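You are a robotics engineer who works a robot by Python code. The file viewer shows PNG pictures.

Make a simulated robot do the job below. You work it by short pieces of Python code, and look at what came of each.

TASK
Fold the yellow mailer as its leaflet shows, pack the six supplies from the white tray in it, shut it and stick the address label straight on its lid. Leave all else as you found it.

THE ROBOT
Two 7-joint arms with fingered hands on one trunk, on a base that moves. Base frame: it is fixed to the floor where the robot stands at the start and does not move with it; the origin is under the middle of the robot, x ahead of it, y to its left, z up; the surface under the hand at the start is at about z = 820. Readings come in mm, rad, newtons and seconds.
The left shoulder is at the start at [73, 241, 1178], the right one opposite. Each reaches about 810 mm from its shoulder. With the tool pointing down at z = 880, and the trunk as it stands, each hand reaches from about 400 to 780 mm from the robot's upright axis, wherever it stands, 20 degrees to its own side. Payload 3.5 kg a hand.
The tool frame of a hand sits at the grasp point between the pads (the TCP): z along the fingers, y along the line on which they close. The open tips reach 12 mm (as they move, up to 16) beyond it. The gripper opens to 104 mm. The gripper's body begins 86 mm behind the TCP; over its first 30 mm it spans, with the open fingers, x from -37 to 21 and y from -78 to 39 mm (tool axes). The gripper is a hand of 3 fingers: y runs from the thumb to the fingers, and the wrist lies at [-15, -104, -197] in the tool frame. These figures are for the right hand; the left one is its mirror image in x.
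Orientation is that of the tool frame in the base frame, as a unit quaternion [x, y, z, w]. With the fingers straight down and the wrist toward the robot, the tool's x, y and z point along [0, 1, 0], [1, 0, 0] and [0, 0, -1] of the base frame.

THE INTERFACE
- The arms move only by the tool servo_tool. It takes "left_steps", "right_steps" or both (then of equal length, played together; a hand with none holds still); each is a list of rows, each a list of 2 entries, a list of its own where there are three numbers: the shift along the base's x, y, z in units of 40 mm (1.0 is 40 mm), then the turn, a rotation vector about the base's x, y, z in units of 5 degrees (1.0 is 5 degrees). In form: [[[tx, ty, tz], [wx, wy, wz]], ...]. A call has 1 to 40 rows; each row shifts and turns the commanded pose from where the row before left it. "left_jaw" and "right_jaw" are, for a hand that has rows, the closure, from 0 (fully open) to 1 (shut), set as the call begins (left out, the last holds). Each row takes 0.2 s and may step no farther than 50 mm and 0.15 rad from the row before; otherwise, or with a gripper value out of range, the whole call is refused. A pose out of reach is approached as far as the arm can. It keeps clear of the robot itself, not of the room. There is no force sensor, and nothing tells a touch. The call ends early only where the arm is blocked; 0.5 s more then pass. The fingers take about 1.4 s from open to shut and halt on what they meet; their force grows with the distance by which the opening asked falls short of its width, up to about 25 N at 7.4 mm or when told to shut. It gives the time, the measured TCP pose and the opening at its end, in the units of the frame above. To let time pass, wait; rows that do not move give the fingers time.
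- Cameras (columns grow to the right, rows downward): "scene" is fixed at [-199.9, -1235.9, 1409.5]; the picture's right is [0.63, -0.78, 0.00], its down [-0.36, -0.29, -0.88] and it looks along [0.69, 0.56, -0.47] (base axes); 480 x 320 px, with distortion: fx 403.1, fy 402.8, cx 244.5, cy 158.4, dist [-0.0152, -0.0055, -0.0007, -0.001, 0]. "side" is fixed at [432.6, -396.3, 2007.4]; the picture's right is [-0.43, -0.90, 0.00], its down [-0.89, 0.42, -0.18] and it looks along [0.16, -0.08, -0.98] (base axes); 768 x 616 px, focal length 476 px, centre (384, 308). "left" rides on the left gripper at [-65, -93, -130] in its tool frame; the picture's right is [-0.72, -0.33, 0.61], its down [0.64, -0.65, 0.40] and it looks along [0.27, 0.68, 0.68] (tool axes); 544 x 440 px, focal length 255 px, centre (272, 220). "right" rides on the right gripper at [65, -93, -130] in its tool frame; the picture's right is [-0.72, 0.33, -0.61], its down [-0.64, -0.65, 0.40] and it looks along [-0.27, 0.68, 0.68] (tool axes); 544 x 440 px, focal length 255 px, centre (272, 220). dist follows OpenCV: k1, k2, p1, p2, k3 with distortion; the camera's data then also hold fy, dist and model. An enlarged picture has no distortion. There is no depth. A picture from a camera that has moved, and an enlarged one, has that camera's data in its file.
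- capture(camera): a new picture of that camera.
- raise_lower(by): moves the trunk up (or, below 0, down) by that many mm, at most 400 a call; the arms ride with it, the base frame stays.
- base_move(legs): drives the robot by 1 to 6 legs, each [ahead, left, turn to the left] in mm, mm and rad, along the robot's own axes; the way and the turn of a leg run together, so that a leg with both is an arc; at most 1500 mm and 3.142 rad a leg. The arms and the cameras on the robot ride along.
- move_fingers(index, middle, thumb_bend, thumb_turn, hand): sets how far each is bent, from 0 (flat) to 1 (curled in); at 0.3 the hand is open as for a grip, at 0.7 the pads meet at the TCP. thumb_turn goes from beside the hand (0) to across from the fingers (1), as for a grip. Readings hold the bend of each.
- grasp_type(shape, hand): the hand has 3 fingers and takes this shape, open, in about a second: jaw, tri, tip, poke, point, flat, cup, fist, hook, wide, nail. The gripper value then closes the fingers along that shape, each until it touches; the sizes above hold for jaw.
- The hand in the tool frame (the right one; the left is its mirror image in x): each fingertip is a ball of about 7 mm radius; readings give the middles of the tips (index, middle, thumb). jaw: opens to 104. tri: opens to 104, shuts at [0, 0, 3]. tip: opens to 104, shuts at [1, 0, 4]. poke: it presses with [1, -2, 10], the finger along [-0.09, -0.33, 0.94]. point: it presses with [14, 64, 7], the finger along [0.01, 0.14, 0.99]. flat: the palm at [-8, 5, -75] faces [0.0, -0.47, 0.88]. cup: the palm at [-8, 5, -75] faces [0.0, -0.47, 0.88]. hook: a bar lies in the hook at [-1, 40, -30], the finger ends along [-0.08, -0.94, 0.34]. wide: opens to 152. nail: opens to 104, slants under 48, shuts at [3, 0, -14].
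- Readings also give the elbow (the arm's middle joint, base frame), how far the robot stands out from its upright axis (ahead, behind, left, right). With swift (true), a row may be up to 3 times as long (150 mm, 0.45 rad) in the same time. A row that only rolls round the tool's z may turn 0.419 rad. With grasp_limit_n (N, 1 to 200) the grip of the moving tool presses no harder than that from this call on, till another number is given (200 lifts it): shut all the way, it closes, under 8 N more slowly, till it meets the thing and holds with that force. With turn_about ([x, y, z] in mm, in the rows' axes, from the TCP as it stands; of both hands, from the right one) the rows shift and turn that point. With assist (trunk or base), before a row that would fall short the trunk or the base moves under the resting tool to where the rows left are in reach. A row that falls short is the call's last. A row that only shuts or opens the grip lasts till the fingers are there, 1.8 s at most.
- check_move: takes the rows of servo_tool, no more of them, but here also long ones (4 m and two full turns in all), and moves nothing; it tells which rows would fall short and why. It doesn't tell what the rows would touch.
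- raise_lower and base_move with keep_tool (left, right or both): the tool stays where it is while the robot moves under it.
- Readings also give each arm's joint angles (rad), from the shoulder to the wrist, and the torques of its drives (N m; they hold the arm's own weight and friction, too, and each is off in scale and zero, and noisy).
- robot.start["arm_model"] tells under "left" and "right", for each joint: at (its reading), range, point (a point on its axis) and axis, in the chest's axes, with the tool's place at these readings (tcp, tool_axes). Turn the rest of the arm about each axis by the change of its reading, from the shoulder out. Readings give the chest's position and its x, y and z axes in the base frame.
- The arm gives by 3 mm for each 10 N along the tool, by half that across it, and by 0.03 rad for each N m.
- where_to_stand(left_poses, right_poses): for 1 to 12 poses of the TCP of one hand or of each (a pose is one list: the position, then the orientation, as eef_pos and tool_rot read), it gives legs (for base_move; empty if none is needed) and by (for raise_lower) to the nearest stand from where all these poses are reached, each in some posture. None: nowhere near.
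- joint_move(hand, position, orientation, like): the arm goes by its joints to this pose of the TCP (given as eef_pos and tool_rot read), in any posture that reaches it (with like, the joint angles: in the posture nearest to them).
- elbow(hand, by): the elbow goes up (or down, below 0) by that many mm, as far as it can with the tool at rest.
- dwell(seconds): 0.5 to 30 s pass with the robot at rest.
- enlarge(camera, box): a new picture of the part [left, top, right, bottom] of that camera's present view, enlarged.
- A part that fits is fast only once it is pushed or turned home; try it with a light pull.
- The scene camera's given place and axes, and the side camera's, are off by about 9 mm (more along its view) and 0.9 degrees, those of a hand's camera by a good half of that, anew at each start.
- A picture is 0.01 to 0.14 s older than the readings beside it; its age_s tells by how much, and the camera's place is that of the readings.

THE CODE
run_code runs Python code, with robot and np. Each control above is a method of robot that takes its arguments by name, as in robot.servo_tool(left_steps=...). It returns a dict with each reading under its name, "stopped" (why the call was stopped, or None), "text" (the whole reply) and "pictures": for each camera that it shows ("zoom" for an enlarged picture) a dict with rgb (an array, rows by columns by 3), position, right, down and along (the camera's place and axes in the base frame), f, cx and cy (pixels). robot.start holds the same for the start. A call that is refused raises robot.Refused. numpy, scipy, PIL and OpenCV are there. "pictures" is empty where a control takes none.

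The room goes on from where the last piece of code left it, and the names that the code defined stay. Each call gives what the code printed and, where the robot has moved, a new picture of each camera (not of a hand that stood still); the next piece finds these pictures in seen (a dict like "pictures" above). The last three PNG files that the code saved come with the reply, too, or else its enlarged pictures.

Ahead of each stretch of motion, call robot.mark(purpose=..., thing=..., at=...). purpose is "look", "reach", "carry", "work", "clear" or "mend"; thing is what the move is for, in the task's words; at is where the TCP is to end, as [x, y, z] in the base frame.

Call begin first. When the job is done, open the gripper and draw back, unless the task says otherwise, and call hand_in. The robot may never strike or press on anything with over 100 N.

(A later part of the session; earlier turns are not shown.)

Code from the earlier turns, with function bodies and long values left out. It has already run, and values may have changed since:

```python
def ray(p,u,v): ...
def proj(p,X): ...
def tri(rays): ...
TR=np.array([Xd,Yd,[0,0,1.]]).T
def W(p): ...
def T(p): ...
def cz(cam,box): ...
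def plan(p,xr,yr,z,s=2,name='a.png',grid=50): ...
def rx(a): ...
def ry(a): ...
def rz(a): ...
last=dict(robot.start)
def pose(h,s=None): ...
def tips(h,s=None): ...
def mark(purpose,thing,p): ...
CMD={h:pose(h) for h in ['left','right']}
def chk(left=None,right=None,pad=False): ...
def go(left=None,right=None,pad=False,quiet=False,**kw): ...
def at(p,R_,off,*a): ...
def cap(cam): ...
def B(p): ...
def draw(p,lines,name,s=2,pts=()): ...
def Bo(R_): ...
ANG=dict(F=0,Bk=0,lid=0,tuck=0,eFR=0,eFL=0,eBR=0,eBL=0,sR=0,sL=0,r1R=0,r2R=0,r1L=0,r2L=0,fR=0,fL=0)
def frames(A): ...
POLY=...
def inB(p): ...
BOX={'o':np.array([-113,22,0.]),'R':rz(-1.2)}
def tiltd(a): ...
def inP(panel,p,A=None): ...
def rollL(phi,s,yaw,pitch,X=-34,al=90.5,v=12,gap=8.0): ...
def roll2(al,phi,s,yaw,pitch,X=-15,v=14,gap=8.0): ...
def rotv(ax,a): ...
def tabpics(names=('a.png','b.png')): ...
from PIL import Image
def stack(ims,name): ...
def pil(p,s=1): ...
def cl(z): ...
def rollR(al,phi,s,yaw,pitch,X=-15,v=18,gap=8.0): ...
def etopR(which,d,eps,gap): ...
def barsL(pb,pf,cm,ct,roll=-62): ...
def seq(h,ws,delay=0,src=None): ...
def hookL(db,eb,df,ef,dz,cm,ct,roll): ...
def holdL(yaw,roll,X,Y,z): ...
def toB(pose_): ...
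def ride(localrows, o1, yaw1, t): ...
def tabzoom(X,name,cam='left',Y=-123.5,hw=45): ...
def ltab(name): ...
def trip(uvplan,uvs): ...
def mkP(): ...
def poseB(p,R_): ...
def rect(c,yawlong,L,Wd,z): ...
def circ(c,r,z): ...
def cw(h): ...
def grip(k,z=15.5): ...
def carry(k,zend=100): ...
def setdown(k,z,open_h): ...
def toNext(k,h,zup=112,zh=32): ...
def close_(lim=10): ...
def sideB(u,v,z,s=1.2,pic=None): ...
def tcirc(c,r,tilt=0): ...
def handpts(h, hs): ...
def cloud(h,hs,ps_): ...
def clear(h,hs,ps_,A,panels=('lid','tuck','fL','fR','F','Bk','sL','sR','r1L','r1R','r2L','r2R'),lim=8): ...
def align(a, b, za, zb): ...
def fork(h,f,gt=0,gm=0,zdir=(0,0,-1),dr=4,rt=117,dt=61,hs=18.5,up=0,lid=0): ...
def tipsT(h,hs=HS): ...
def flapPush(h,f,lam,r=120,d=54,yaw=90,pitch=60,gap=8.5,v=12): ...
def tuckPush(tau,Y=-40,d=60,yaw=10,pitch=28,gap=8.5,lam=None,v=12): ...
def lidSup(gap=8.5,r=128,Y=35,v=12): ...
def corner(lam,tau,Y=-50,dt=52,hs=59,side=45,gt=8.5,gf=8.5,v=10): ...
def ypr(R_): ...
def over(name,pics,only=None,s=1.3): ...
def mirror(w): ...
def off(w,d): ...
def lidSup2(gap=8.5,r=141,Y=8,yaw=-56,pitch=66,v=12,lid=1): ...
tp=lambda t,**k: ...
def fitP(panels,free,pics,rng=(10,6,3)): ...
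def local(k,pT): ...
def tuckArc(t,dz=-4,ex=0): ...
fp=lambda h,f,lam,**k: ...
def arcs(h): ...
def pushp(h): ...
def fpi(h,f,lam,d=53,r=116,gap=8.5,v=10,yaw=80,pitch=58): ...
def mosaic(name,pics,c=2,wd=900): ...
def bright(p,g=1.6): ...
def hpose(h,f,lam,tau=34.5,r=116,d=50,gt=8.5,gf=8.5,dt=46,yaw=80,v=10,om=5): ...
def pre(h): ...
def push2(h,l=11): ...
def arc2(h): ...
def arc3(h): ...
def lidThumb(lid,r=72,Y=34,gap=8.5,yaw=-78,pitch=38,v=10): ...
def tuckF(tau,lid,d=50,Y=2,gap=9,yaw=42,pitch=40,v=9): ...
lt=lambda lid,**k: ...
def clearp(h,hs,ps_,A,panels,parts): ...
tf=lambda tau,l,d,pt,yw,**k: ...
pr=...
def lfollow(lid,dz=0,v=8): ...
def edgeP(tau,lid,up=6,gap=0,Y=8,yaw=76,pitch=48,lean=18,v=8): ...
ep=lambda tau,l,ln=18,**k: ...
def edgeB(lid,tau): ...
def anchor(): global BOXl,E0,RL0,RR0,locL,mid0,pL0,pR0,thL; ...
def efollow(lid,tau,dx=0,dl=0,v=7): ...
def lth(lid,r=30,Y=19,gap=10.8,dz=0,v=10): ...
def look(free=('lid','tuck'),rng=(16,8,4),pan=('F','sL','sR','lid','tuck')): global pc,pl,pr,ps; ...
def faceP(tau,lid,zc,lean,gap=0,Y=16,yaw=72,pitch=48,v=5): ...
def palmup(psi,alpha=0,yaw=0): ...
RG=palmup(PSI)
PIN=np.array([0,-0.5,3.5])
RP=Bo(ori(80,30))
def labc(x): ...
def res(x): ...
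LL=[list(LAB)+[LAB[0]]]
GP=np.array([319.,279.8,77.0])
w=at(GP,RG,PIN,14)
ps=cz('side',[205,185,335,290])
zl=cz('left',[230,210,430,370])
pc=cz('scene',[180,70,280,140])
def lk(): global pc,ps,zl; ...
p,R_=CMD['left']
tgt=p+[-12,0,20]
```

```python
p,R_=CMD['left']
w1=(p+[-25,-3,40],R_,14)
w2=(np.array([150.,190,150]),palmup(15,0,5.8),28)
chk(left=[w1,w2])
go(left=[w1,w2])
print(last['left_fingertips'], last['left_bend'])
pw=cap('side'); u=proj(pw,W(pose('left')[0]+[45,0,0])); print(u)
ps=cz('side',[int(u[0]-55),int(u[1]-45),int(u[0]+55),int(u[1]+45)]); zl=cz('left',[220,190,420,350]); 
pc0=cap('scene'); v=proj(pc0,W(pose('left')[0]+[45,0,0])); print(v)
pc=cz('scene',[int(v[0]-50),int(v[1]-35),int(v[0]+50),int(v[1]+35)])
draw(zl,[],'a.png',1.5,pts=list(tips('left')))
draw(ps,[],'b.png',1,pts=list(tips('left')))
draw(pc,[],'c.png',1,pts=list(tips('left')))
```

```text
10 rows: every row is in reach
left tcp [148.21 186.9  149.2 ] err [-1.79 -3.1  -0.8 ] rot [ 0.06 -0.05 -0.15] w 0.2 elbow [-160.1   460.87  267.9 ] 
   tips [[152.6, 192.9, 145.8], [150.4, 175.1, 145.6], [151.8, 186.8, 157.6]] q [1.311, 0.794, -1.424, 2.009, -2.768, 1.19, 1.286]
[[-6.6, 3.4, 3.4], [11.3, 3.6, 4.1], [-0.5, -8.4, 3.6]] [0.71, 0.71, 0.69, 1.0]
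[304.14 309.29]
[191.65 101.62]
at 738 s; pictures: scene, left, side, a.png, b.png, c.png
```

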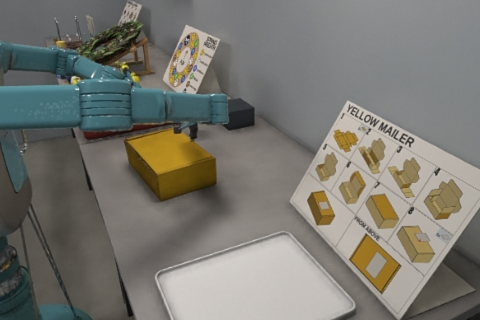

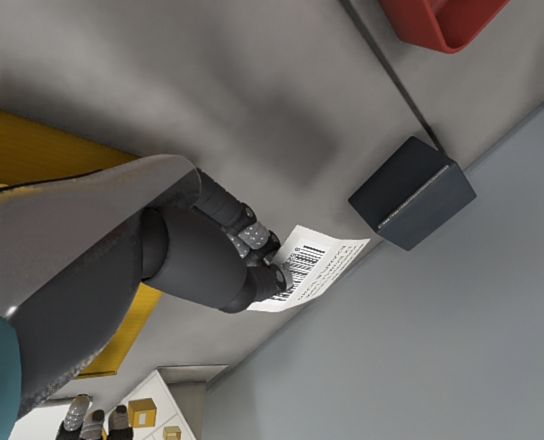

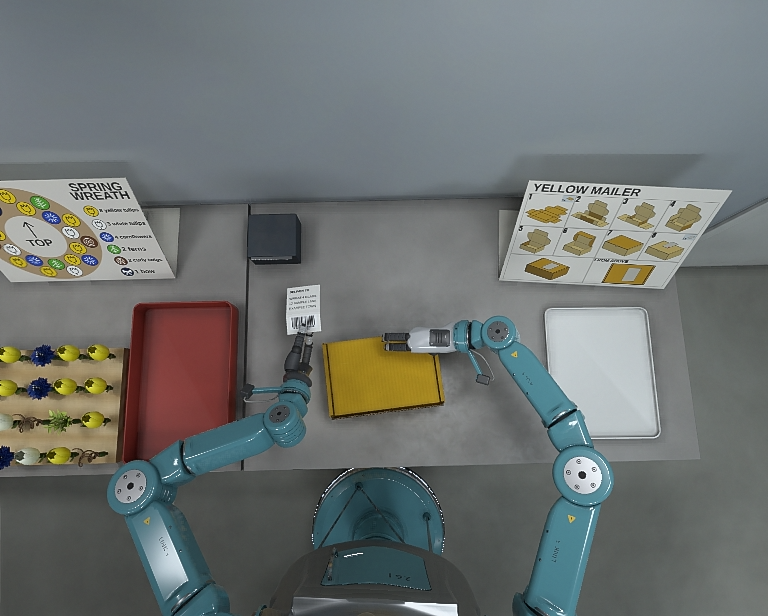

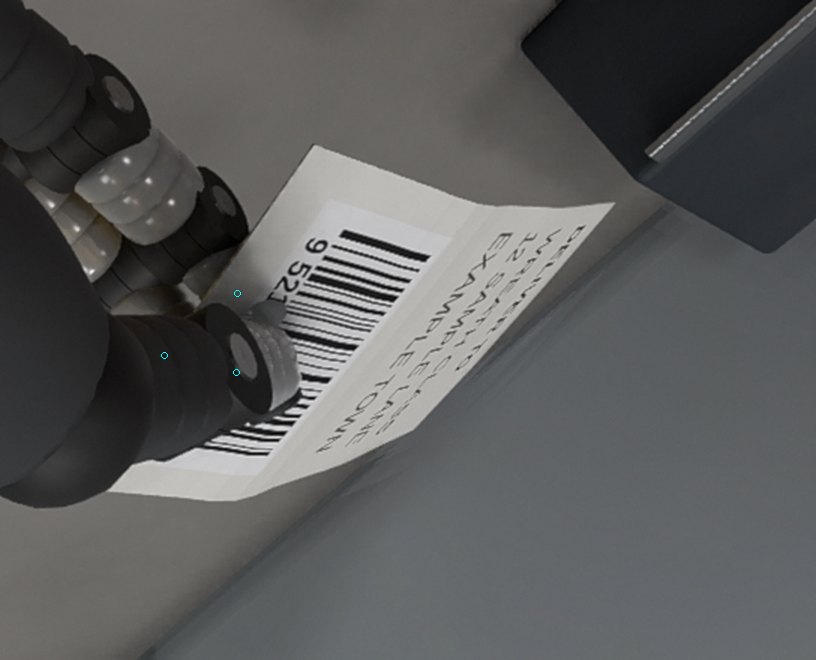

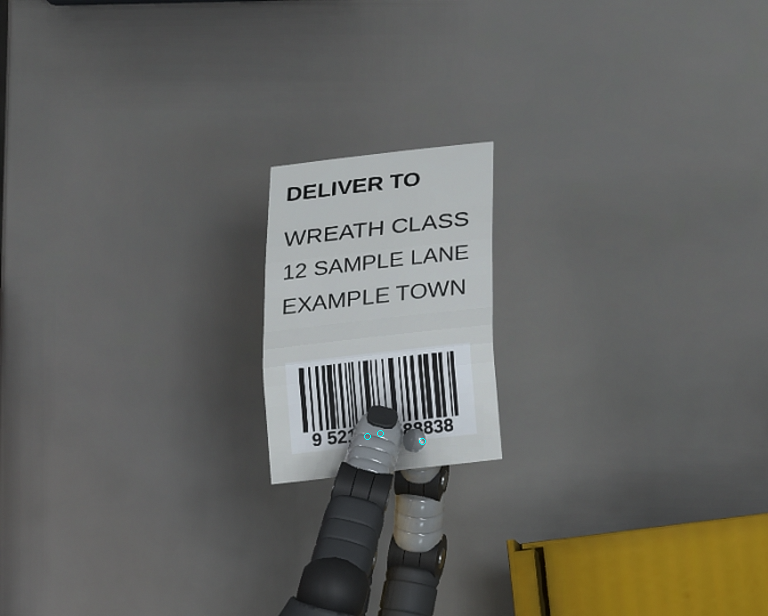

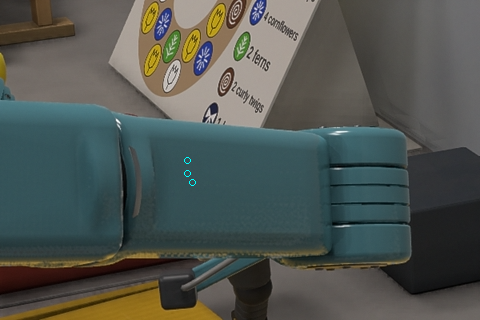

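```python
obsL={'nl':(314,145),'kl':(481,204),'fl':(614,203),'fr':(412,432),'kr':(238,499)}
obsS={'nl':(271,484),'kl':(263,362),'fl':(271,167),'fr':(493,142),'kr':(492,338),'nr':(502,459)}
P3={}
for k in obsL:
    X,e=tri([ray(zl,obsL[k][0]/1.5,obsL[k][1]/1.5),ray(ps,*obsS[k])]); P3[k]=T(X); print(k,T(X).round(1),e)
from scipy.optimize import least_squares
def labm(x,L=(38,38,38)):
    # near-edge centre (3), yaw, roll, pitch1, pitch2, pitch3 (deg, + = nose down)
    R0_=rz(x[3])@ry(x[5])@rx(x[4]); c=np.array(x[:3]); out=[(c+R0_@[0,38,0],c+R0_@[0,-38,0])]
    Rk=R0_
    for i,l in enumerate(L):
        if i>0: Rk=Rk@ry(x[5+i]-x[4+i])
        c=c+Rk@[l,0,0]; out.append((c+Rk@[0,38,0],c+Rk@[0,-38,0]))
    return np.array(out)
def key(M): return {'nl':M[0,0],'nr':M[0,1],'kl':M[1,0],'kr':M[1,1],'fl':M[3,0],'fr':M[3,1]}
def res(x):
    K=key(labm(x)); r=[]
    for k,v in obsL.items(): r+=list((proj(zl,W(K[k]))-np.array(v)/1.5)*0.25)
    for k,v in obsS.items(): r+=list((proj(ps,W(K[k]))-np.array(v))*0.33)
    r.append((x[7]-x[6]-3)*0.2)
    return r
s=least_squares(res,[140,185,152,5,0,0,25,28]); print(s.x.round(1), np.round(s.fun,1)); LM=labm(s.x); print(LM.round(1))
p,R_=pose('left'); print('in tool',((LM.reshape(-1,3)-p)@R_).round(1))
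def lml(M): return [list(M[:,0]),list(M[:,1])]+[list(m) for m in M]
draw(zl,lml(LM),'a.png',1.5); draw(ps,lml(LM),'b.png',1)
```

```text
nl [138.3 224.4 147.6] [1.0, 1.0]
kl [177.7 227.2 148.8] [1.0, 1.0]
fl [247.  229.9 127.2] [1.1, 1.1]
fr [252.1 154.7 134.7] [1.1, 1.1]
kr [182.5 151.9 156.5] [0.9, 0.9]
[141.  186.7 150.8   4.2  -5.3  -4.4  16.9  20.8] [-1.1  0.1 -1.   0.9 -1.1 -0.2 -1.  -0.6 -1.3  0.8 -0.8 -0.8 -1.3  0.7 -0.6 -1.2 -0.2 -1.3 -0.6  0.4 -0.5 -0.6  0.2]
[[[138.5 224.4 147.3]
  [143.6 148.9 154.3]]

 [[176.3 227.2 150.2]
  [181.4 151.7 157.3]]

 [[212.7 228.6 139.2]
  [217.7 153.1 146.3]]

 [[248.2 229.8 125.8]
  [253.2 154.3 132.8]]]
in tool [[-35.4   2.  -15.7]
 [ 38.2  -5.2   1.6]
 [-44.4  -0.9  21.2]
 [ 29.3  -8.1  38.4]
 [-51.6  10.1  56.8]
 [ 22.    2.9  74.1]
 [-58.5  23.6  91.7]
 [ 15.2  16.4 108.9]]
at 738 s; pictures: a.png, b.png
```

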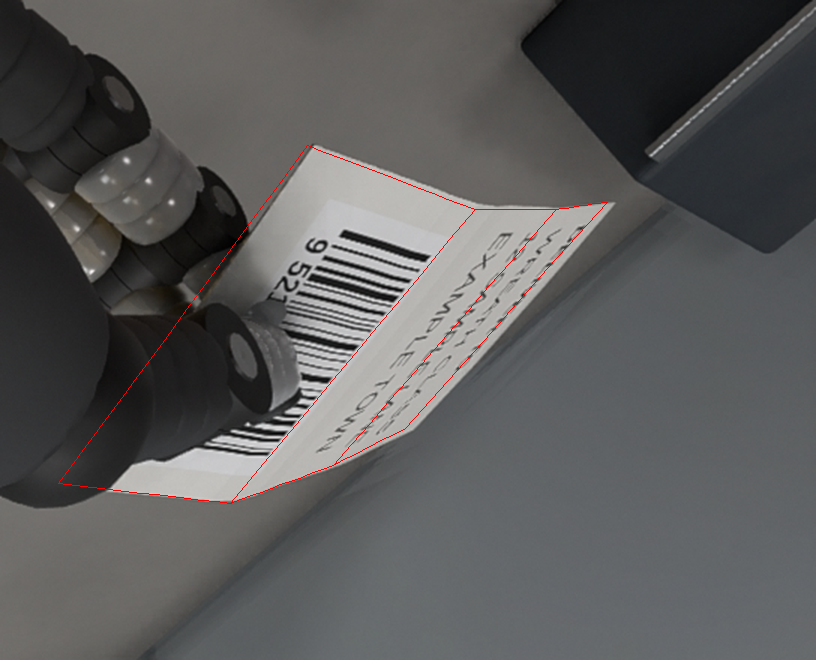

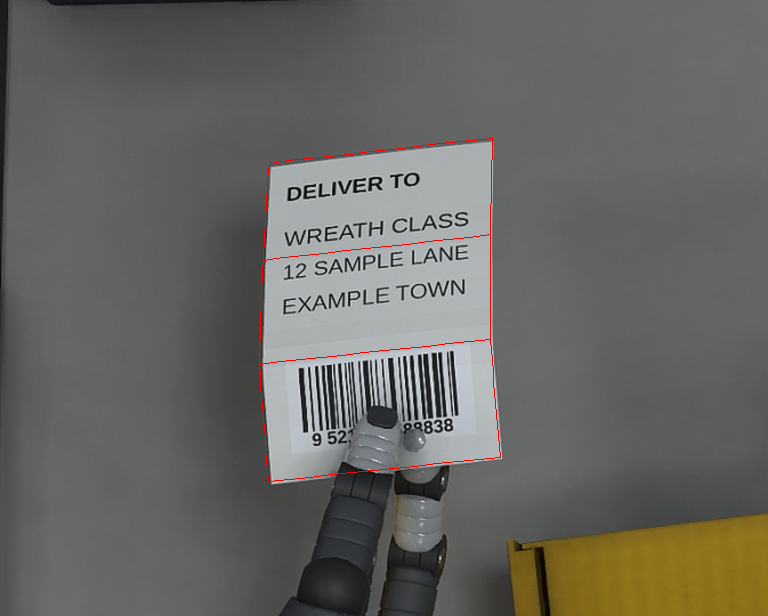

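```python
p,R_=pose('left')
x=s.x
RL=rz(x[3])@ry(x[5])@rx(x[4])
NE=R_.T@(np.array(x[:3])-p); RLT=R_.T@RL   # near-edge centre and label frame in the tool frame
print(NE,RLT.round(3))
def place(nx,nz,a1,ny=-19.7,dyaw=0,roll=0):
    Rl=Bo(rz(dyaw)@ry(a1)@rx(roll)); Rt=Rl@RLT.T
    return at(B([nx,ny,nz]),Rt,NE)
print(BOX, {k:v for k,v in POLY.items() if k=='lid'}, frames(ANG)['lid'].round(2))
```

```text
[ 1.39 -1.6  -7.02] [[-0.23 -0.97 -0.07]
 [-0.08  0.09 -0.99]
 [ 0.97 -0.23 -0.1 ]]
{'o': array([51.5, 16.2,  0. ]), 'R': array([[ 0.99, -0.1 ,  0.  ],
       [ 0.1 ,  0.99,  0.  ],
       [ 0.  ,  0.  ,  1.  ]])} {'lid': [(166, -120), (330, -120), (330, 120), (166, 120)]} [[ -1.     0.     0.01 251.98]
 [  0.     1.     0.     0.  ]
 [ -0.01   0.    -1.    86.71]
 [  0.     0.     0.     1.  ]]
at 738 s; pictures: none, as the robot has not moved
```

```python
ZL=85.0
def fin(a1,a2,**k):
    nx=57-38-38*np.cos(np.radians(a2))-38*np.cos(np.radians(a1)); nz=ZL+38*np.sin(np.radians(a2))+38*np.sin(np.radians(a1))
    return nx,nz,place(nx,nz,a1,**k)
for a1,a2 in [(18,35),(22,35),(25,35),(30,30),(30,35),(35,30),(35,35)]:
    nx,nz,w=fin(a1,a2)
    print(a1,a2,round(nx,1),round(nz,1),w[0].round(1),'closed',clear('left',7,w,ANG,lim=30),'open',clear('left',14,w,ANG,lim=30))
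    chk(left=[w])
```

```text
18 35 -48.3 118.5 [ 11.4  -7.8 114.3] closed ['lid/idx2.0 -0', 'tuck/idx2.0 1', 'F/mid2.0 -1'] open ['lid/idx1.8 -3', 'tuck/idx1.8 -1', 'F/mid2.0 -3']
7 rows: every row is in reach
22 35 -47.4 121.0 [ 12.   -7.7 116.4] closed ['lid/idx1.8 4', 'tuck/idx2.0 6', 'F/mid2.0 4'] open ['lid/idx1.0 2', 'tuck/idx1.8 4', 'F/mid2.0 2']
7 rows: every row is in reach
25 35 -46.6 122.9 [ 12.6  -7.7 117.9] closed ['lid/idx1.0 7', 'tuck/idx1.8 10', 'F/mid2.0 8'] open ['lid/idx1.0 4', 'tuck/idx1.8 7', 'F/idx2.0 6']
7 rows: every row is in reach
30 30 -46.8 123.0 [ 11.9  -7.7 117.6] closed ['lid/idx1.0 8', 'tuck/idx1.7 12', 'F/idx2.0 11'] open ['lid/idx1.0 5', 'tuck/idx1.5 10', 'F/idx2.0 9']
7 rows: every row is in reach
30 35 -45.0 125.8 [ 13.7  -7.5 120.4] closed ['lid/idx1.0 11', 'tuck/idx1.7 15', 'F/idx2.0 14'] open ['lid/idx1.0 8', 'tuck/idx1.7 13', 'F/idx2.0 12']
7 rows: every row is in reach
35 30 -45.0 125.8 [ 13.2  -7.6 120. ] closed ['lid/idx1.0 12', 'tuck/idx1.5 17', 'F/idx1.8 17'] open ['lid/idx1.0 9', 'tuck/idx1.5 15', 'F/idx1.8 15']
7 rows: every row is in reach
35 35 -43.3 128.6 [ 14.9  -7.4 122.8] closed ['lid/idx1.0 14', 'tuck/idx1.7 20', 'F/idx2.0 20'] open ['lid/idx1.0 12', 'tuck/idx1.5 18', 'F/idx1.8 18']
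7 rows: every row is in reach
at 738 s; pictures: scene, side
```

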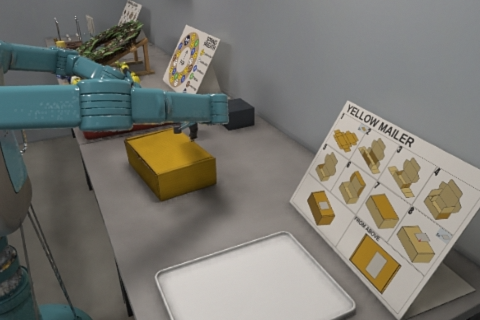

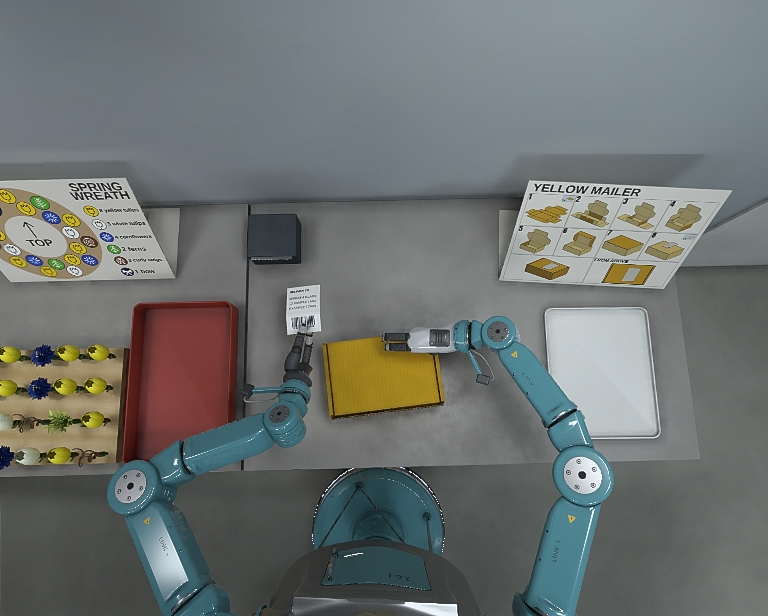

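```python
A1=27
hov=place(-31.5,170,A1)
mid=place(15,168,14,ny=105)
print(hov[0],mid[0])
if chk(left=[mid+(30,),hov+(24,)]):
    go(left=[mid+(30,),hov+(24,)])
    robot.dwell(seconds=0.5)
def lk2():
    global zl,ps,pc,pr
    ps=cz('side',[320,310,450,420]); zl=cz('left',[220,170,440,350]); pc=cz('scene',[130,95,240,175]); pr=cap('right')
    tg=[[B([57,18.3,ZL]),B([57,-57.7,ZL]),B([-57,-57.7,ZL]),B([-57,18.3,ZL]),B([57,18.3,ZL])]]
    draw(zl,tg,'a.png',1.5,pts=list(tips('left')))
    draw(ps,tg,'b.png',1.2,pts=list(tips('left')))
    draw(pc,tg,'c1.png',2); draw(pr,tg,'c2.png',2)
    mosaic('c.png',[Image.open('c1.png'),Image.open('c2.png')],wd=960)
    import os; os.remove('c1.png'); os.remove('c2.png')
lk2()
```

```text
[ 27.4   -6.15 164.89] [ 62.07 122.71 164.21]
10 rows: every row is in reach
left tcp [ 27.39  -7.58 163.6 ] err [-0.01 -1.43 -1.29] rot [ 0.09 -0.39  0.05] w 0.2 elbow [-86.85 277.42 306.3 ] 
   tips [[29.4, -1.4, 158.7], [26.7, -18.8, 159.8], [34.9, -7.9, 168.9]] q [1.543, 0.143, -1.375, 1.784, -2.093, 1.707, 1.475]
at 741 s; pictures: scene, left, side, a.png, b.png, c.png
```

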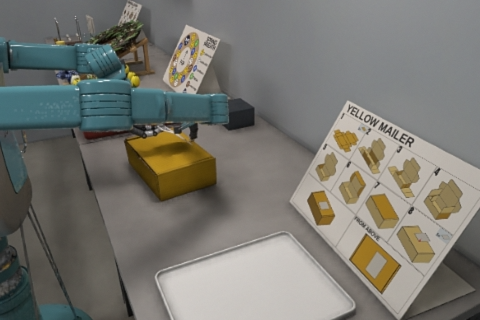

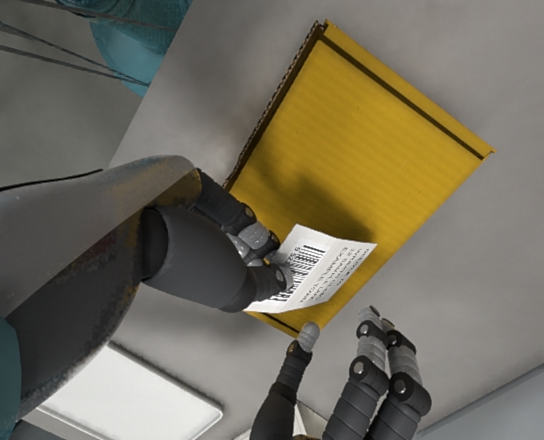

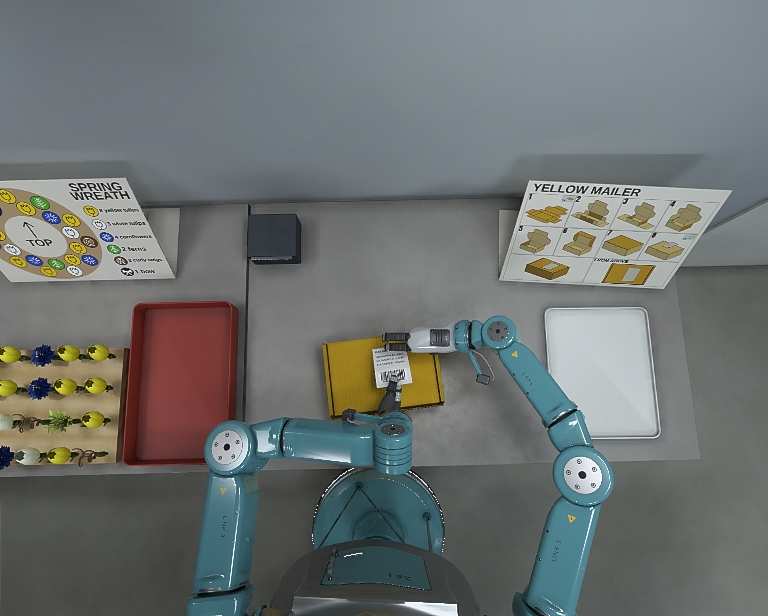

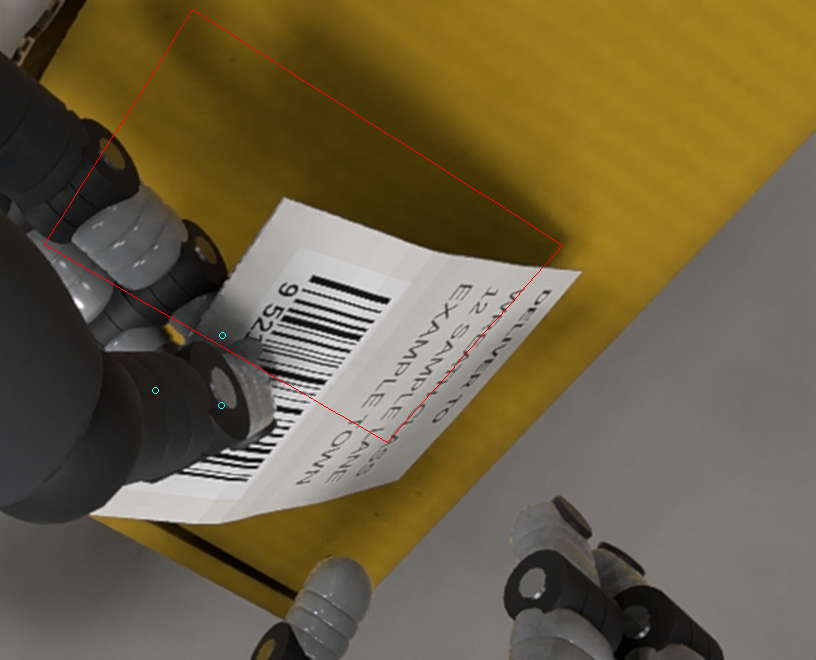

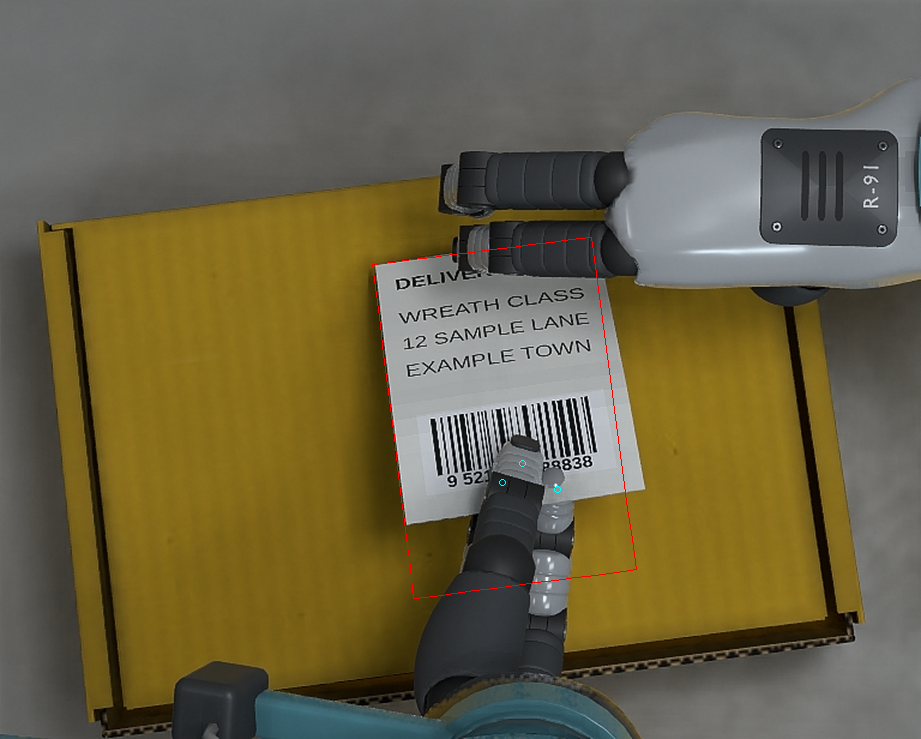

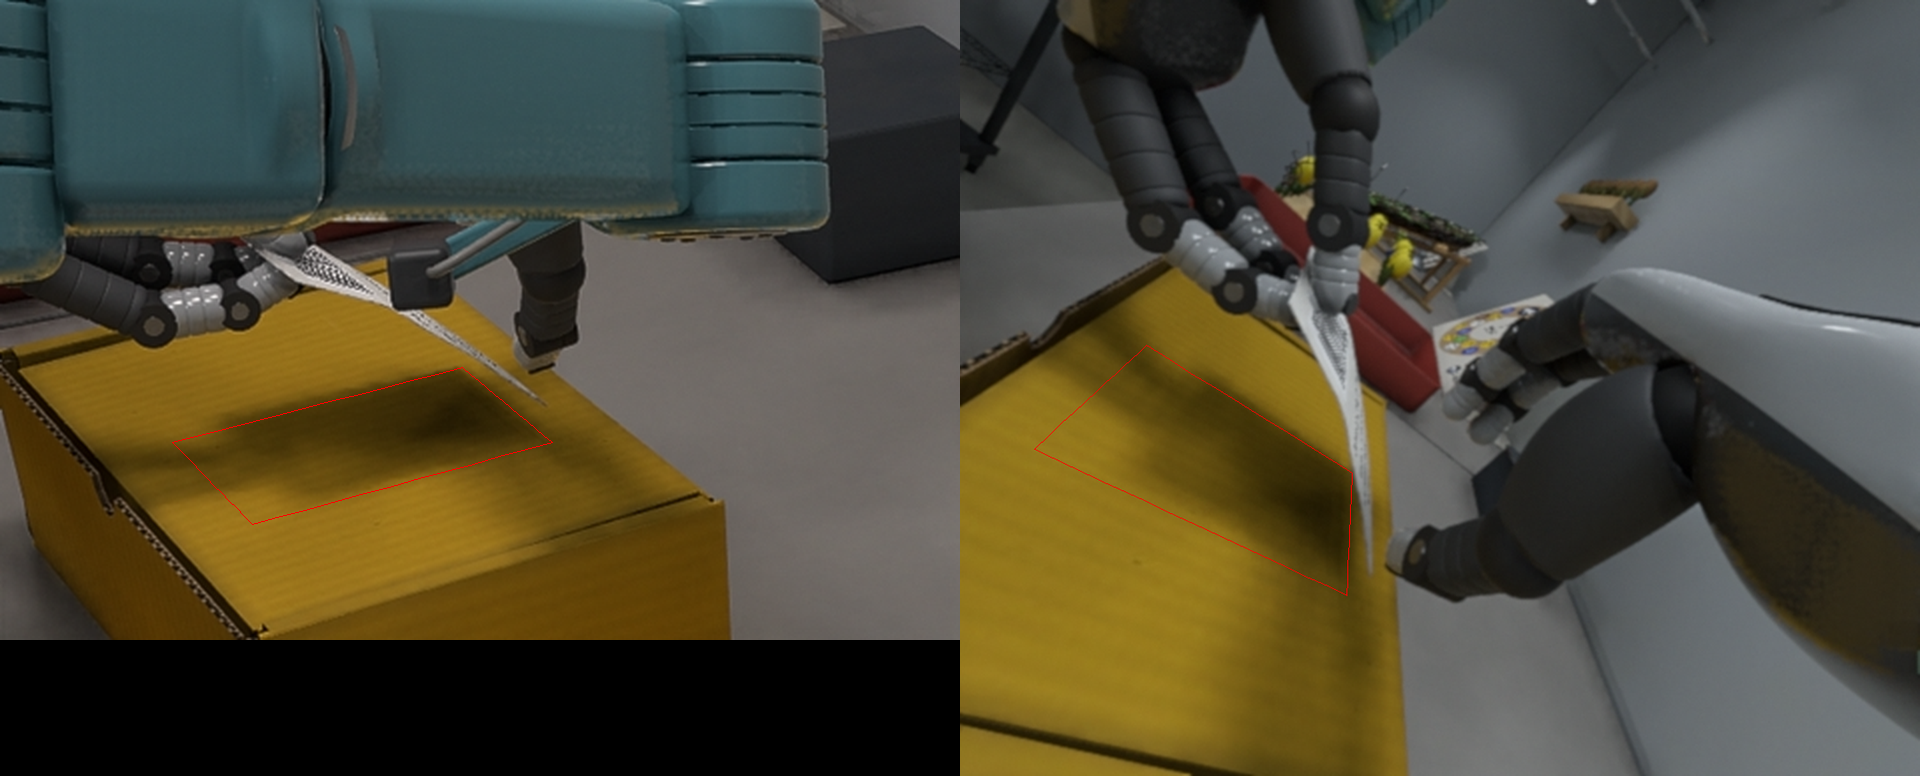

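```python
def fitlab(OB,x0,prior=True):
    def res(x):
        K=key(labm(x)); r=[]
        for pic,sc,wt,ob in OB:
            for k,v in ob.items(): r+=list((proj(pic,W(K[k]))-np.array(v)/sc)*wt)
        if prior: r.append((x[7]-x[6]-3)*0.2)
        return r
    s=least_squares(res,x0); M=labm(s.x); print('yaw-box',s.x[3]-5.8,'x',s.x.round(1),'\nres',np.round(s.fun,1)); print(inB(M.reshape(-1,3)).round(1).tolist()); return s.x,M
OB=[(zl,1.5,0.25,{'nl':(283,197),'fl':(582,271),'fr':(398,481),'kr':(220,523)}),
    (ps,1.2,0.4,{'nl':(407,525),'fl':(375,265),'nr':(645,490)}),
    (pc,2,0.5,{'fr':(547,406),'nr':(260,256)}),
    (pr,1.765,0.5,{'fr':(410,575)})]
xl,LM=fitlab(OB,[20,-7,168,5.8,0,27,42,46])
# box rim corners in the overhead picture
for n,uv in {'FL':(89,722),'FR':(865,622),'BL':(39,221),'lidFL':(124,708),'lidFR':(826,617),'lidBL':(74,229),'lidBmid':(438,177)}.items(): print(n,sideB(*uv,85.5))
im=plan(ps,(-50,150),(-130,160),85.5,s=4,name='b.png',grid=0)
draw(zl,lml(LM),'a.png',1.5); draw(ps,lml(LM)+[[B([x_,y_,85.5]) for x_,y_ in ((-78,120),(86,120),(86,-120),(-78,-120),(-78,120))]],'c.png',1.6)
```

```text
yaw-box -0.6162367716763946 x [ 20.2  -6.5 174.3   5.2  -1.   30.9  42.1  44.2] 
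res [ 0.   0.9 -1.4  0.5 -1.9  0.3 -2.4  0.2 -2.6  0.3  0.   0.5 -1.5  1.7 -0.7 -1.7  7.4  2.8  0.7 -1.7 -0.2]
[[-33.3, 18.6, 173.7], [-33.5, -57.4, 174.8], [-0.7, 18.3, 154.2], [-0.9, -57.7, 155.3], [27.5, 17.8, 128.8], [27.3, -58.2, 129.9], [54.7, 17.4, 102.3], [54.6, -58.6, 103.4]]
FL [-83.7 131.7  85.5]
FR [ -83.9 -132.    85.5]
BL [ 86.5 131.   85.5]
lidFL [-80.6 119.5  85.5]
lidFR [ -80.6 -119.2   85.5]
lidBL [ 82.2 119.2  85.5]
lidBmid [84.3 -7.7 85.5]
at 741 s; pictures: b.png, a.png, c.png
```

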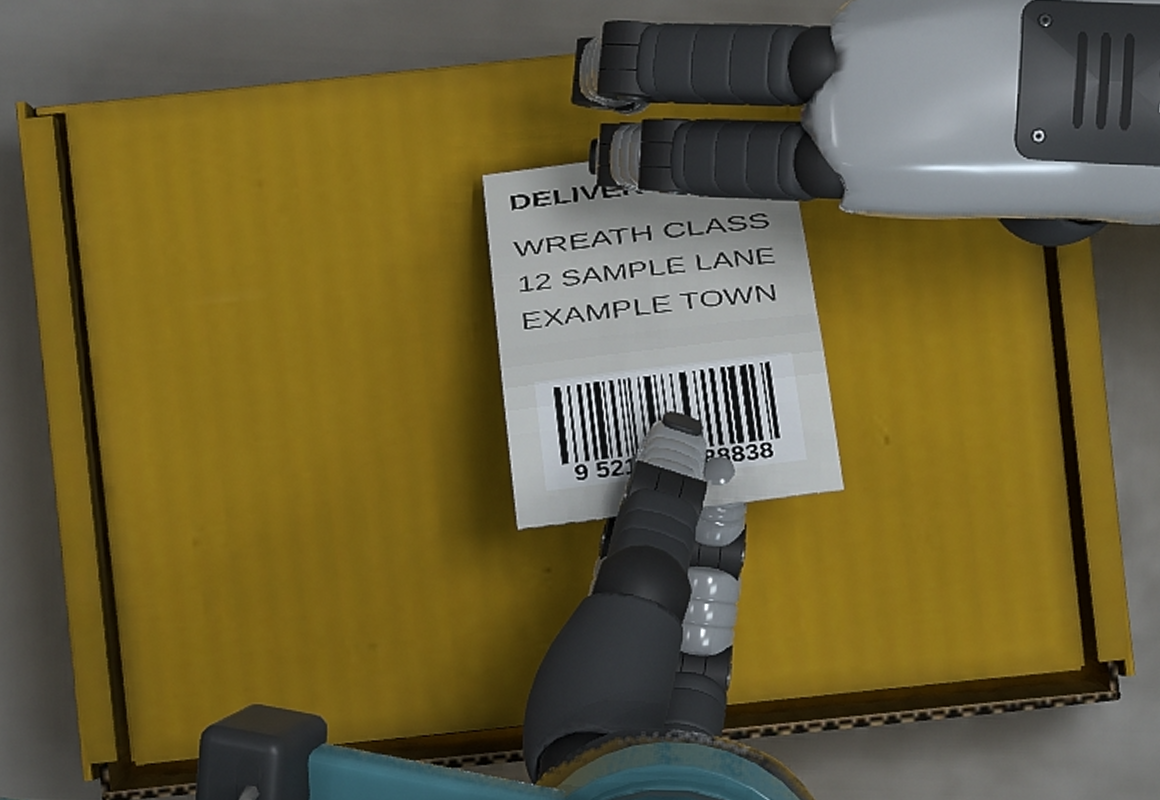

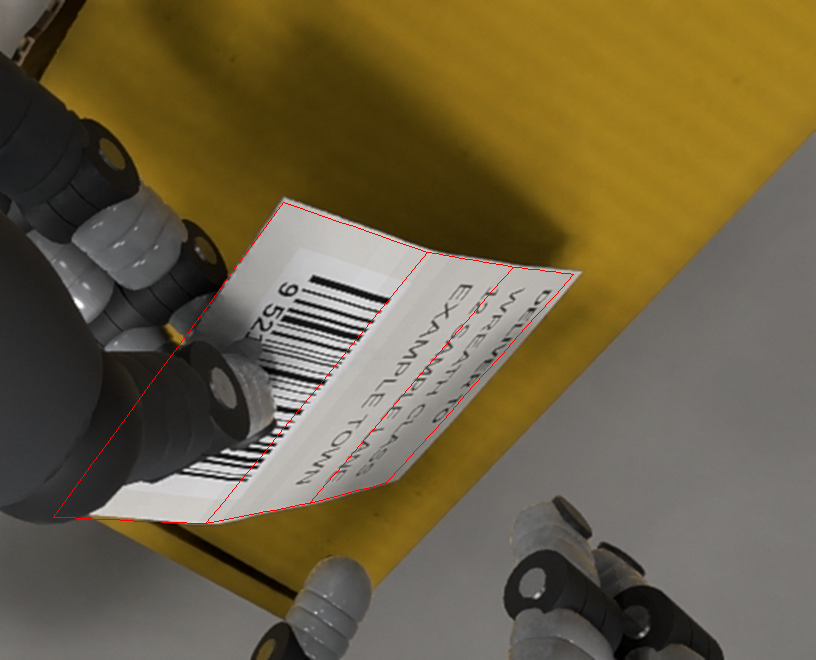

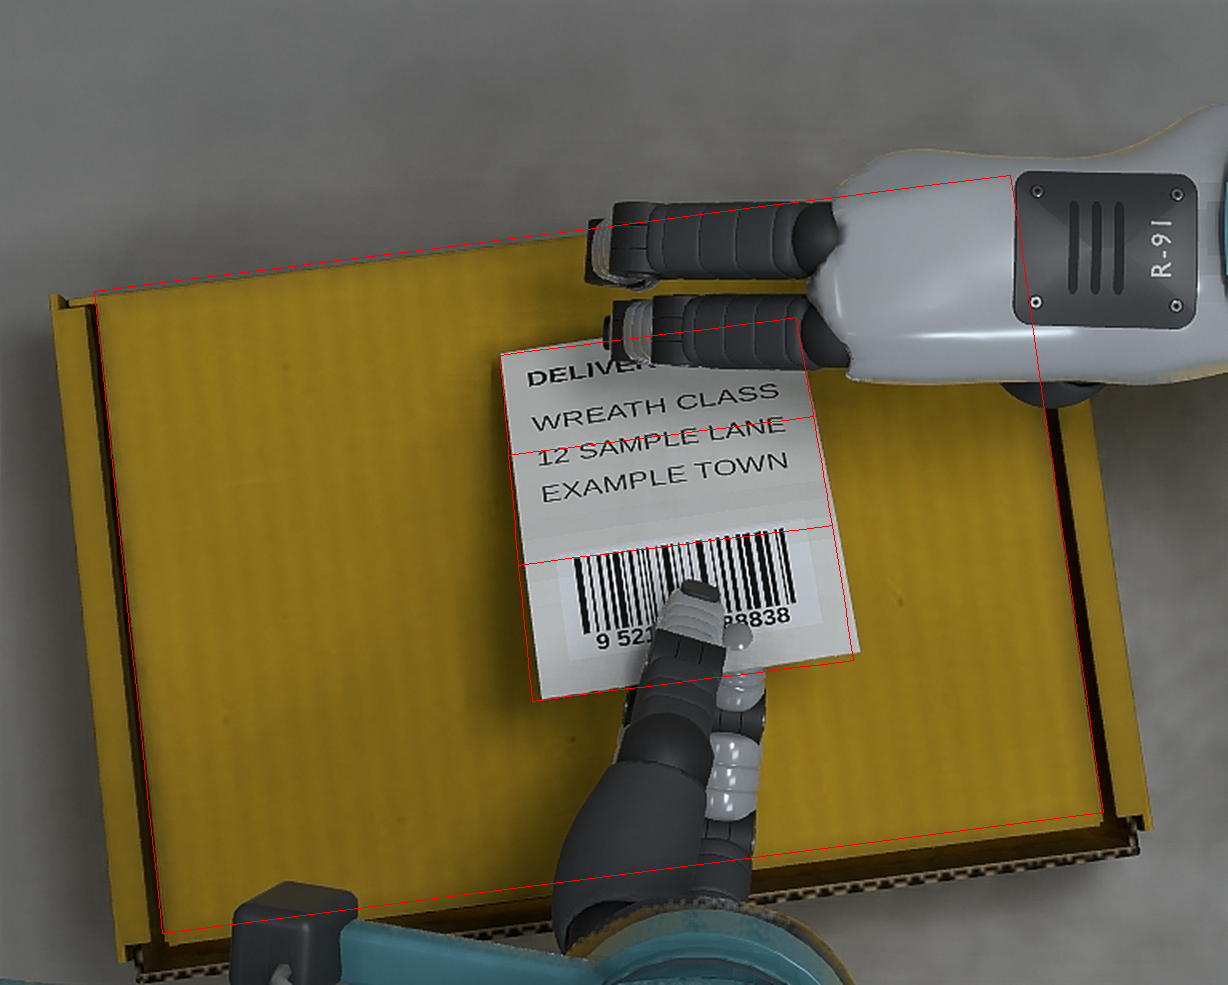

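```python
OB[2]=(pc,2,0.5,{'fr':(547,406)})
xl,LM=fitlab(OB,[20,-7,168,5.8,0,27,42,46])
a=np.array(sideB(407,525,169)); b=np.array(sideB(645,490,169)); print(a,b,np.degrees(np.arctan2((b-a)[0],-(b-a)[1])))
print(inB(tips('right')), inB(pose('right')[0]), last['right_fingertips'])
```

```text
yaw-box 0.7605281736650555 x [ 21.3  -8.1 168.4   6.6   0.1  24.4  42.6  45.8] 
res [-0.8  0.3 -0.8 -0.1 -0.6 -0.7 -0.4  0.4 -0.7 -0.2 -0.8 -0.5 -0.3  0.1  0.8 -0.1  0.4  0.1  0. ]
[[-33.0, 16.9, 168.5], [-32.0, -59.1, 168.4], [1.6, 17.3, 152.8], [2.6, -58.7, 152.7], [29.6, 17.7, 127.1], [30.6, -58.3, 127.0], [56.1, 18.1, 99.9], [57.1, -57.9, 99.8]]
[-33.3  16.3 169. ] [-32.  -59.4 169. ] 0.9838466643937432
[[ 51.45 -15.36 164.15]
 [ 67.38 -18.37 162.95]
 [ 46.79 -74.16 131.74]] [ 51.64 -46.38 150.5 ] [[5.3, 33.3, 3.4], [-10.9, 32.4, 4.3], [0.2, -33.8, 2.2]]
at 741 s; pictures: none, as the robot has not moved
```

```python
kw=dict(ny=-19.0,dyaw=-0.8)
ws=[place(-31.3,155,A1,**kw)+(8,),place(-42,140,A1,**kw)+(9,),place(-46.5,130,A1,**kw)+(7,),place(-45.8,125.5,A1,**kw)+(5,)]
mark('carry','address label',ws[-1][0])
go(left=ws)
lk2()
```

```text
left tcp [ 13.68  -8.13 120.4 ] err [ 0.57 -1.16  0.01] rot [ 0.07 -0.45  0.33] w 0.2 elbow [-92.48 279.14 281.3 ] 
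   tips [[14.9, -2.7, 113.7], [14.2, -19.5, 116.6], [19.4, -7.1, 124.9]] q [1.463, 0.15, -1.45, 1.82, -2.182, 1.656, 1.518]
at 743 s; pictures: scene, left, side, a.png, b.png, c.png
```

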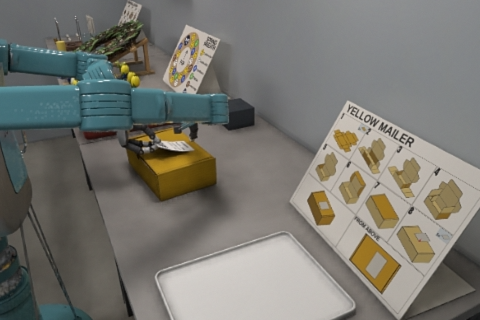

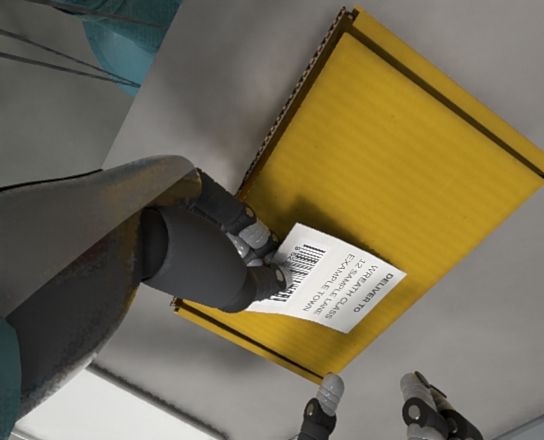

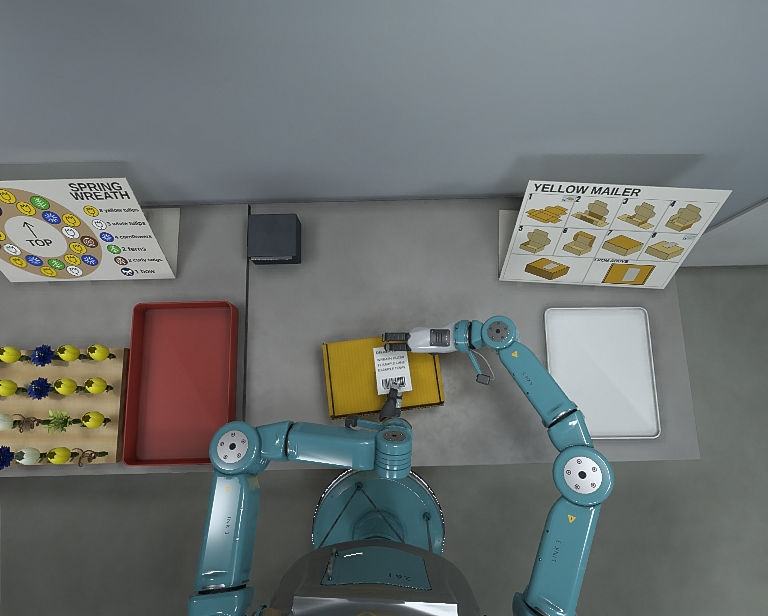

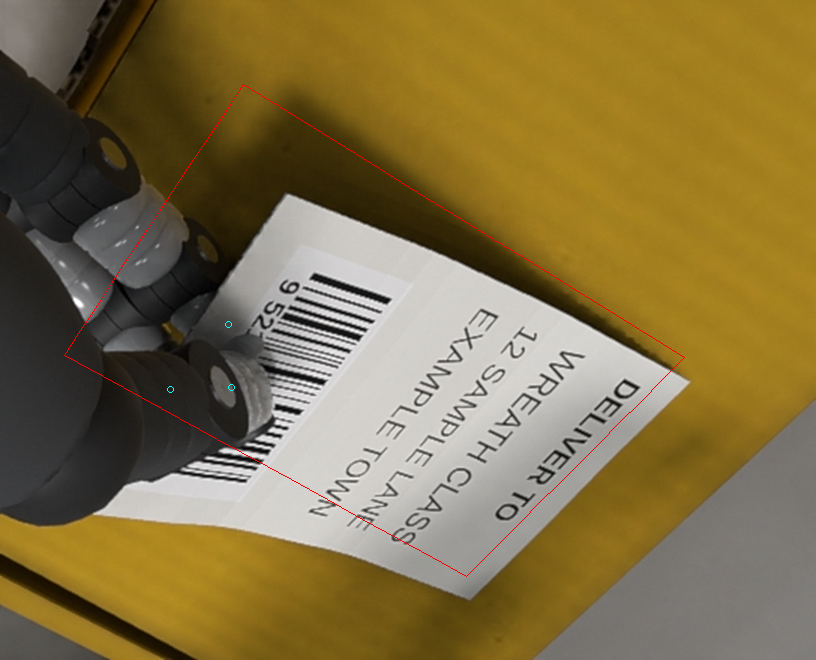

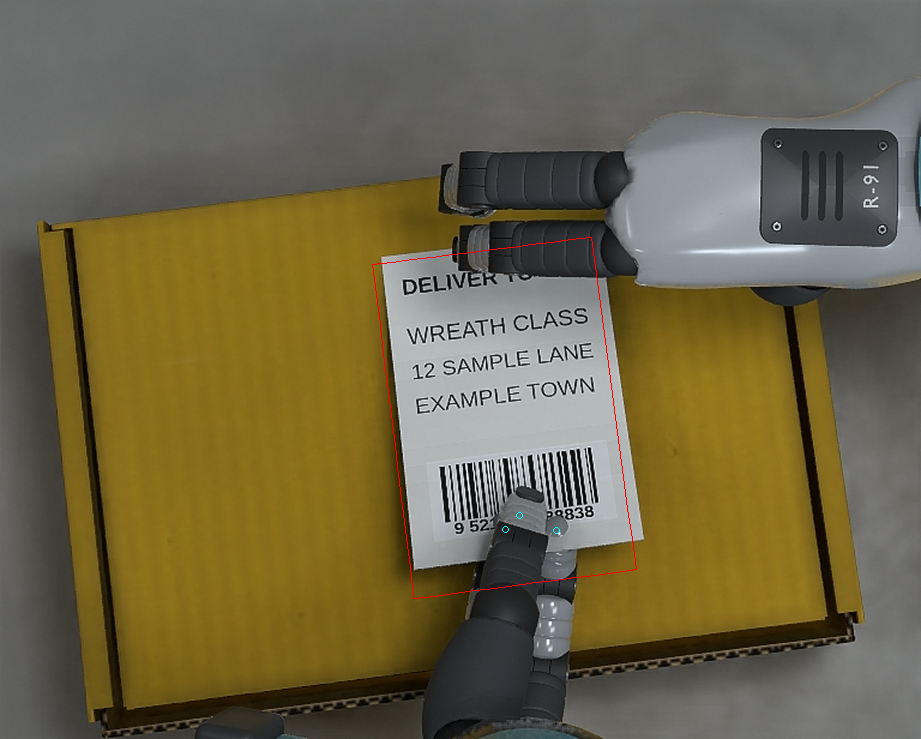

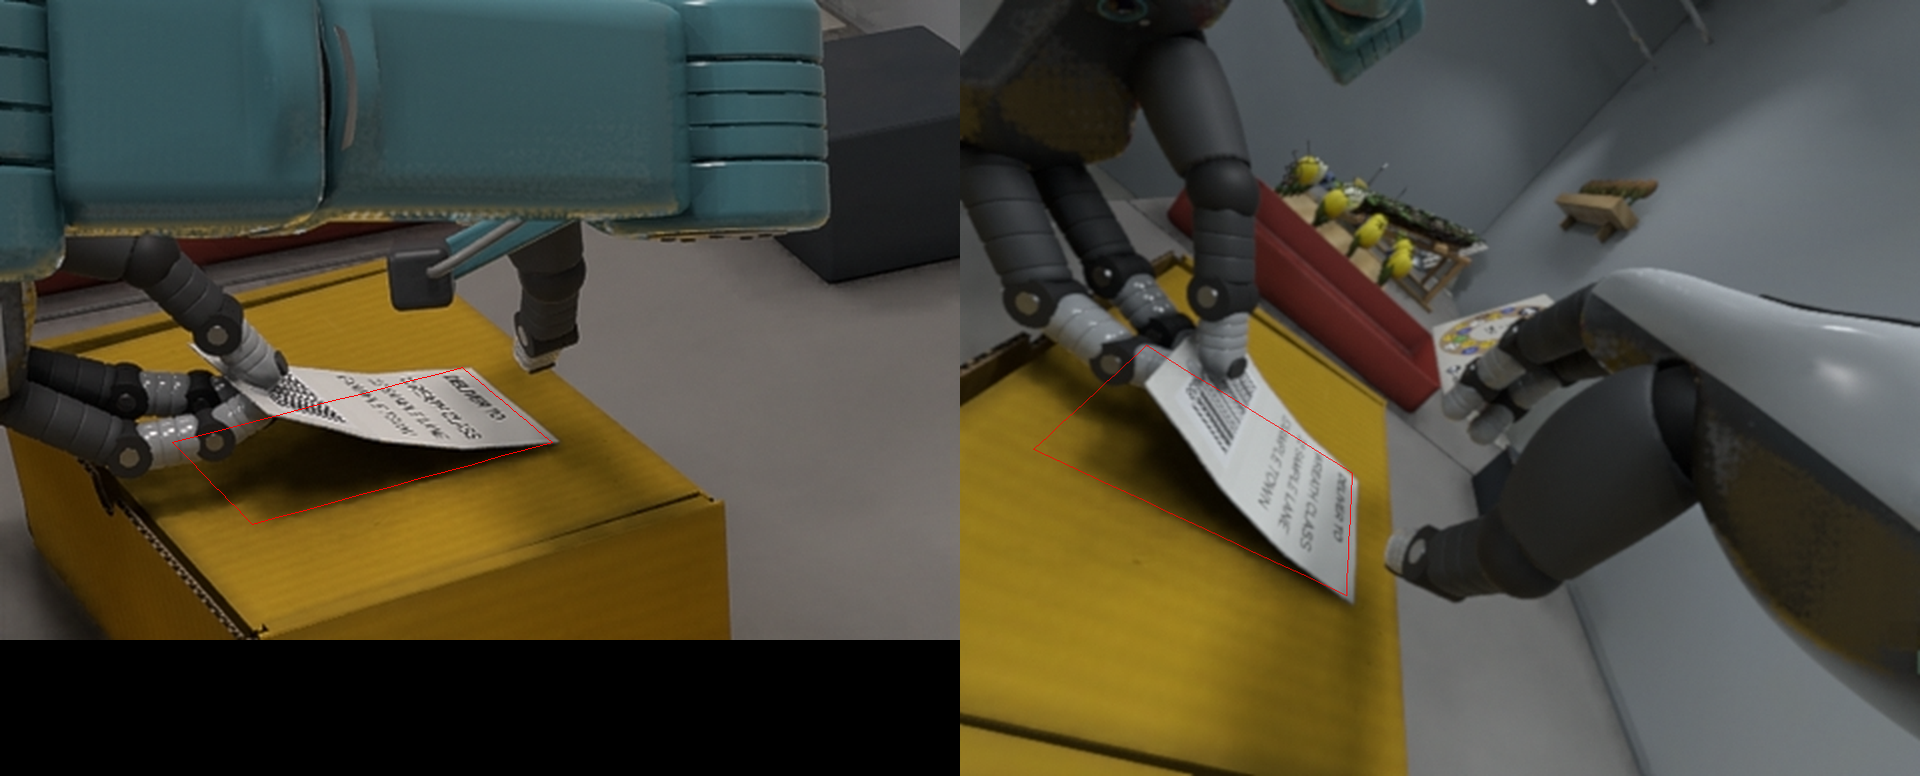

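```python
OB=[(zl,1.5,0.25,{'nl':(287,194),'fl':(690,382),'fr':(471,600),'kr':(240,529)}),
    (ps,1.2,0.4,{'nl':(415,570),'fl':(382,256),'nr':(643,540)}),
    (pc,2,0.5,{'fr':(559,441),'fl':(471,368),'nl':(191,345)}),
    (pr,1.765,0.5,{'fr':(394,603),'nr':(186,378)})]
xl,LM=fitlab(OB,[6,-7,124,5.8,0,25,20,10],prior=False)
print(sideB(415,570,124),sideB(643,540,124),sideB(382,256,85.5))
for v in [(690,382),(471,600)]:
    o,d=ray(zl,v[0]/1.5,v[1]/1.5); o=T(o); d=TR.T@d; print(inB(o+d*(85.5-o[2])/d[2]))
draw(zl,lml(LM),'a.png',1.5); draw(pc,lml(LM),'c.png',2)
THR=np.array([0.2,-33.8,2.2])
w=at(B([40,-20,92]),RP,THR); print(clear('right',33,w,ANG,lim=40))
P1,R1,N1=cloud('right',33,w); P2,R2,N2=cloud('left',7,CMD['left'])
D=np.linalg.norm(P1[:,None]-P2[None],axis=2)-R1[:,None]-R2[None]; i,j=np.unravel_index(D.argmin(),D.shape); print(D.min(),N1[i],N2[j])
```

```text
yaw-box -0.8010627085484829 x [  7.6  -9.7 124.1   5.   -2.   21.8  30.    6.7] 
res [ 0.4 -0.5 -0.8 -1.4 -0.1 -0.5 -2.5  0.9 -0.6 -1.3 -0.5 -0.1  0.1 -1.1  0.8 -1.   0.3  0.  -0.1 -1.   0.6 -0.6 -1.5  0.3]
[[-46.2, 16.7, 122.9], [-46.3, -59.3, 125.3], [-10.9, 16.2, 108.8], [-11.0, -59.8, 111.2], [22.0, 15.5, 89.8], [21.9, -60.4, 92.2], [59.7, 15.3, 85.3], [59.6, -60.6, 87.7]]
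[-47.5  16.2 124. ] [-47.3 -59.1 124. ] [59.6 14.8 85.5]
[61.83 14.33 85.5 ]
[ 62.1  -62.79  85.5 ]
['lid/thm0.0 0', 'Bk/thm0.0 38']
56.58085261387187 thm1.7 thm0.0
at 743 s; pictures: a.png, c.png
```

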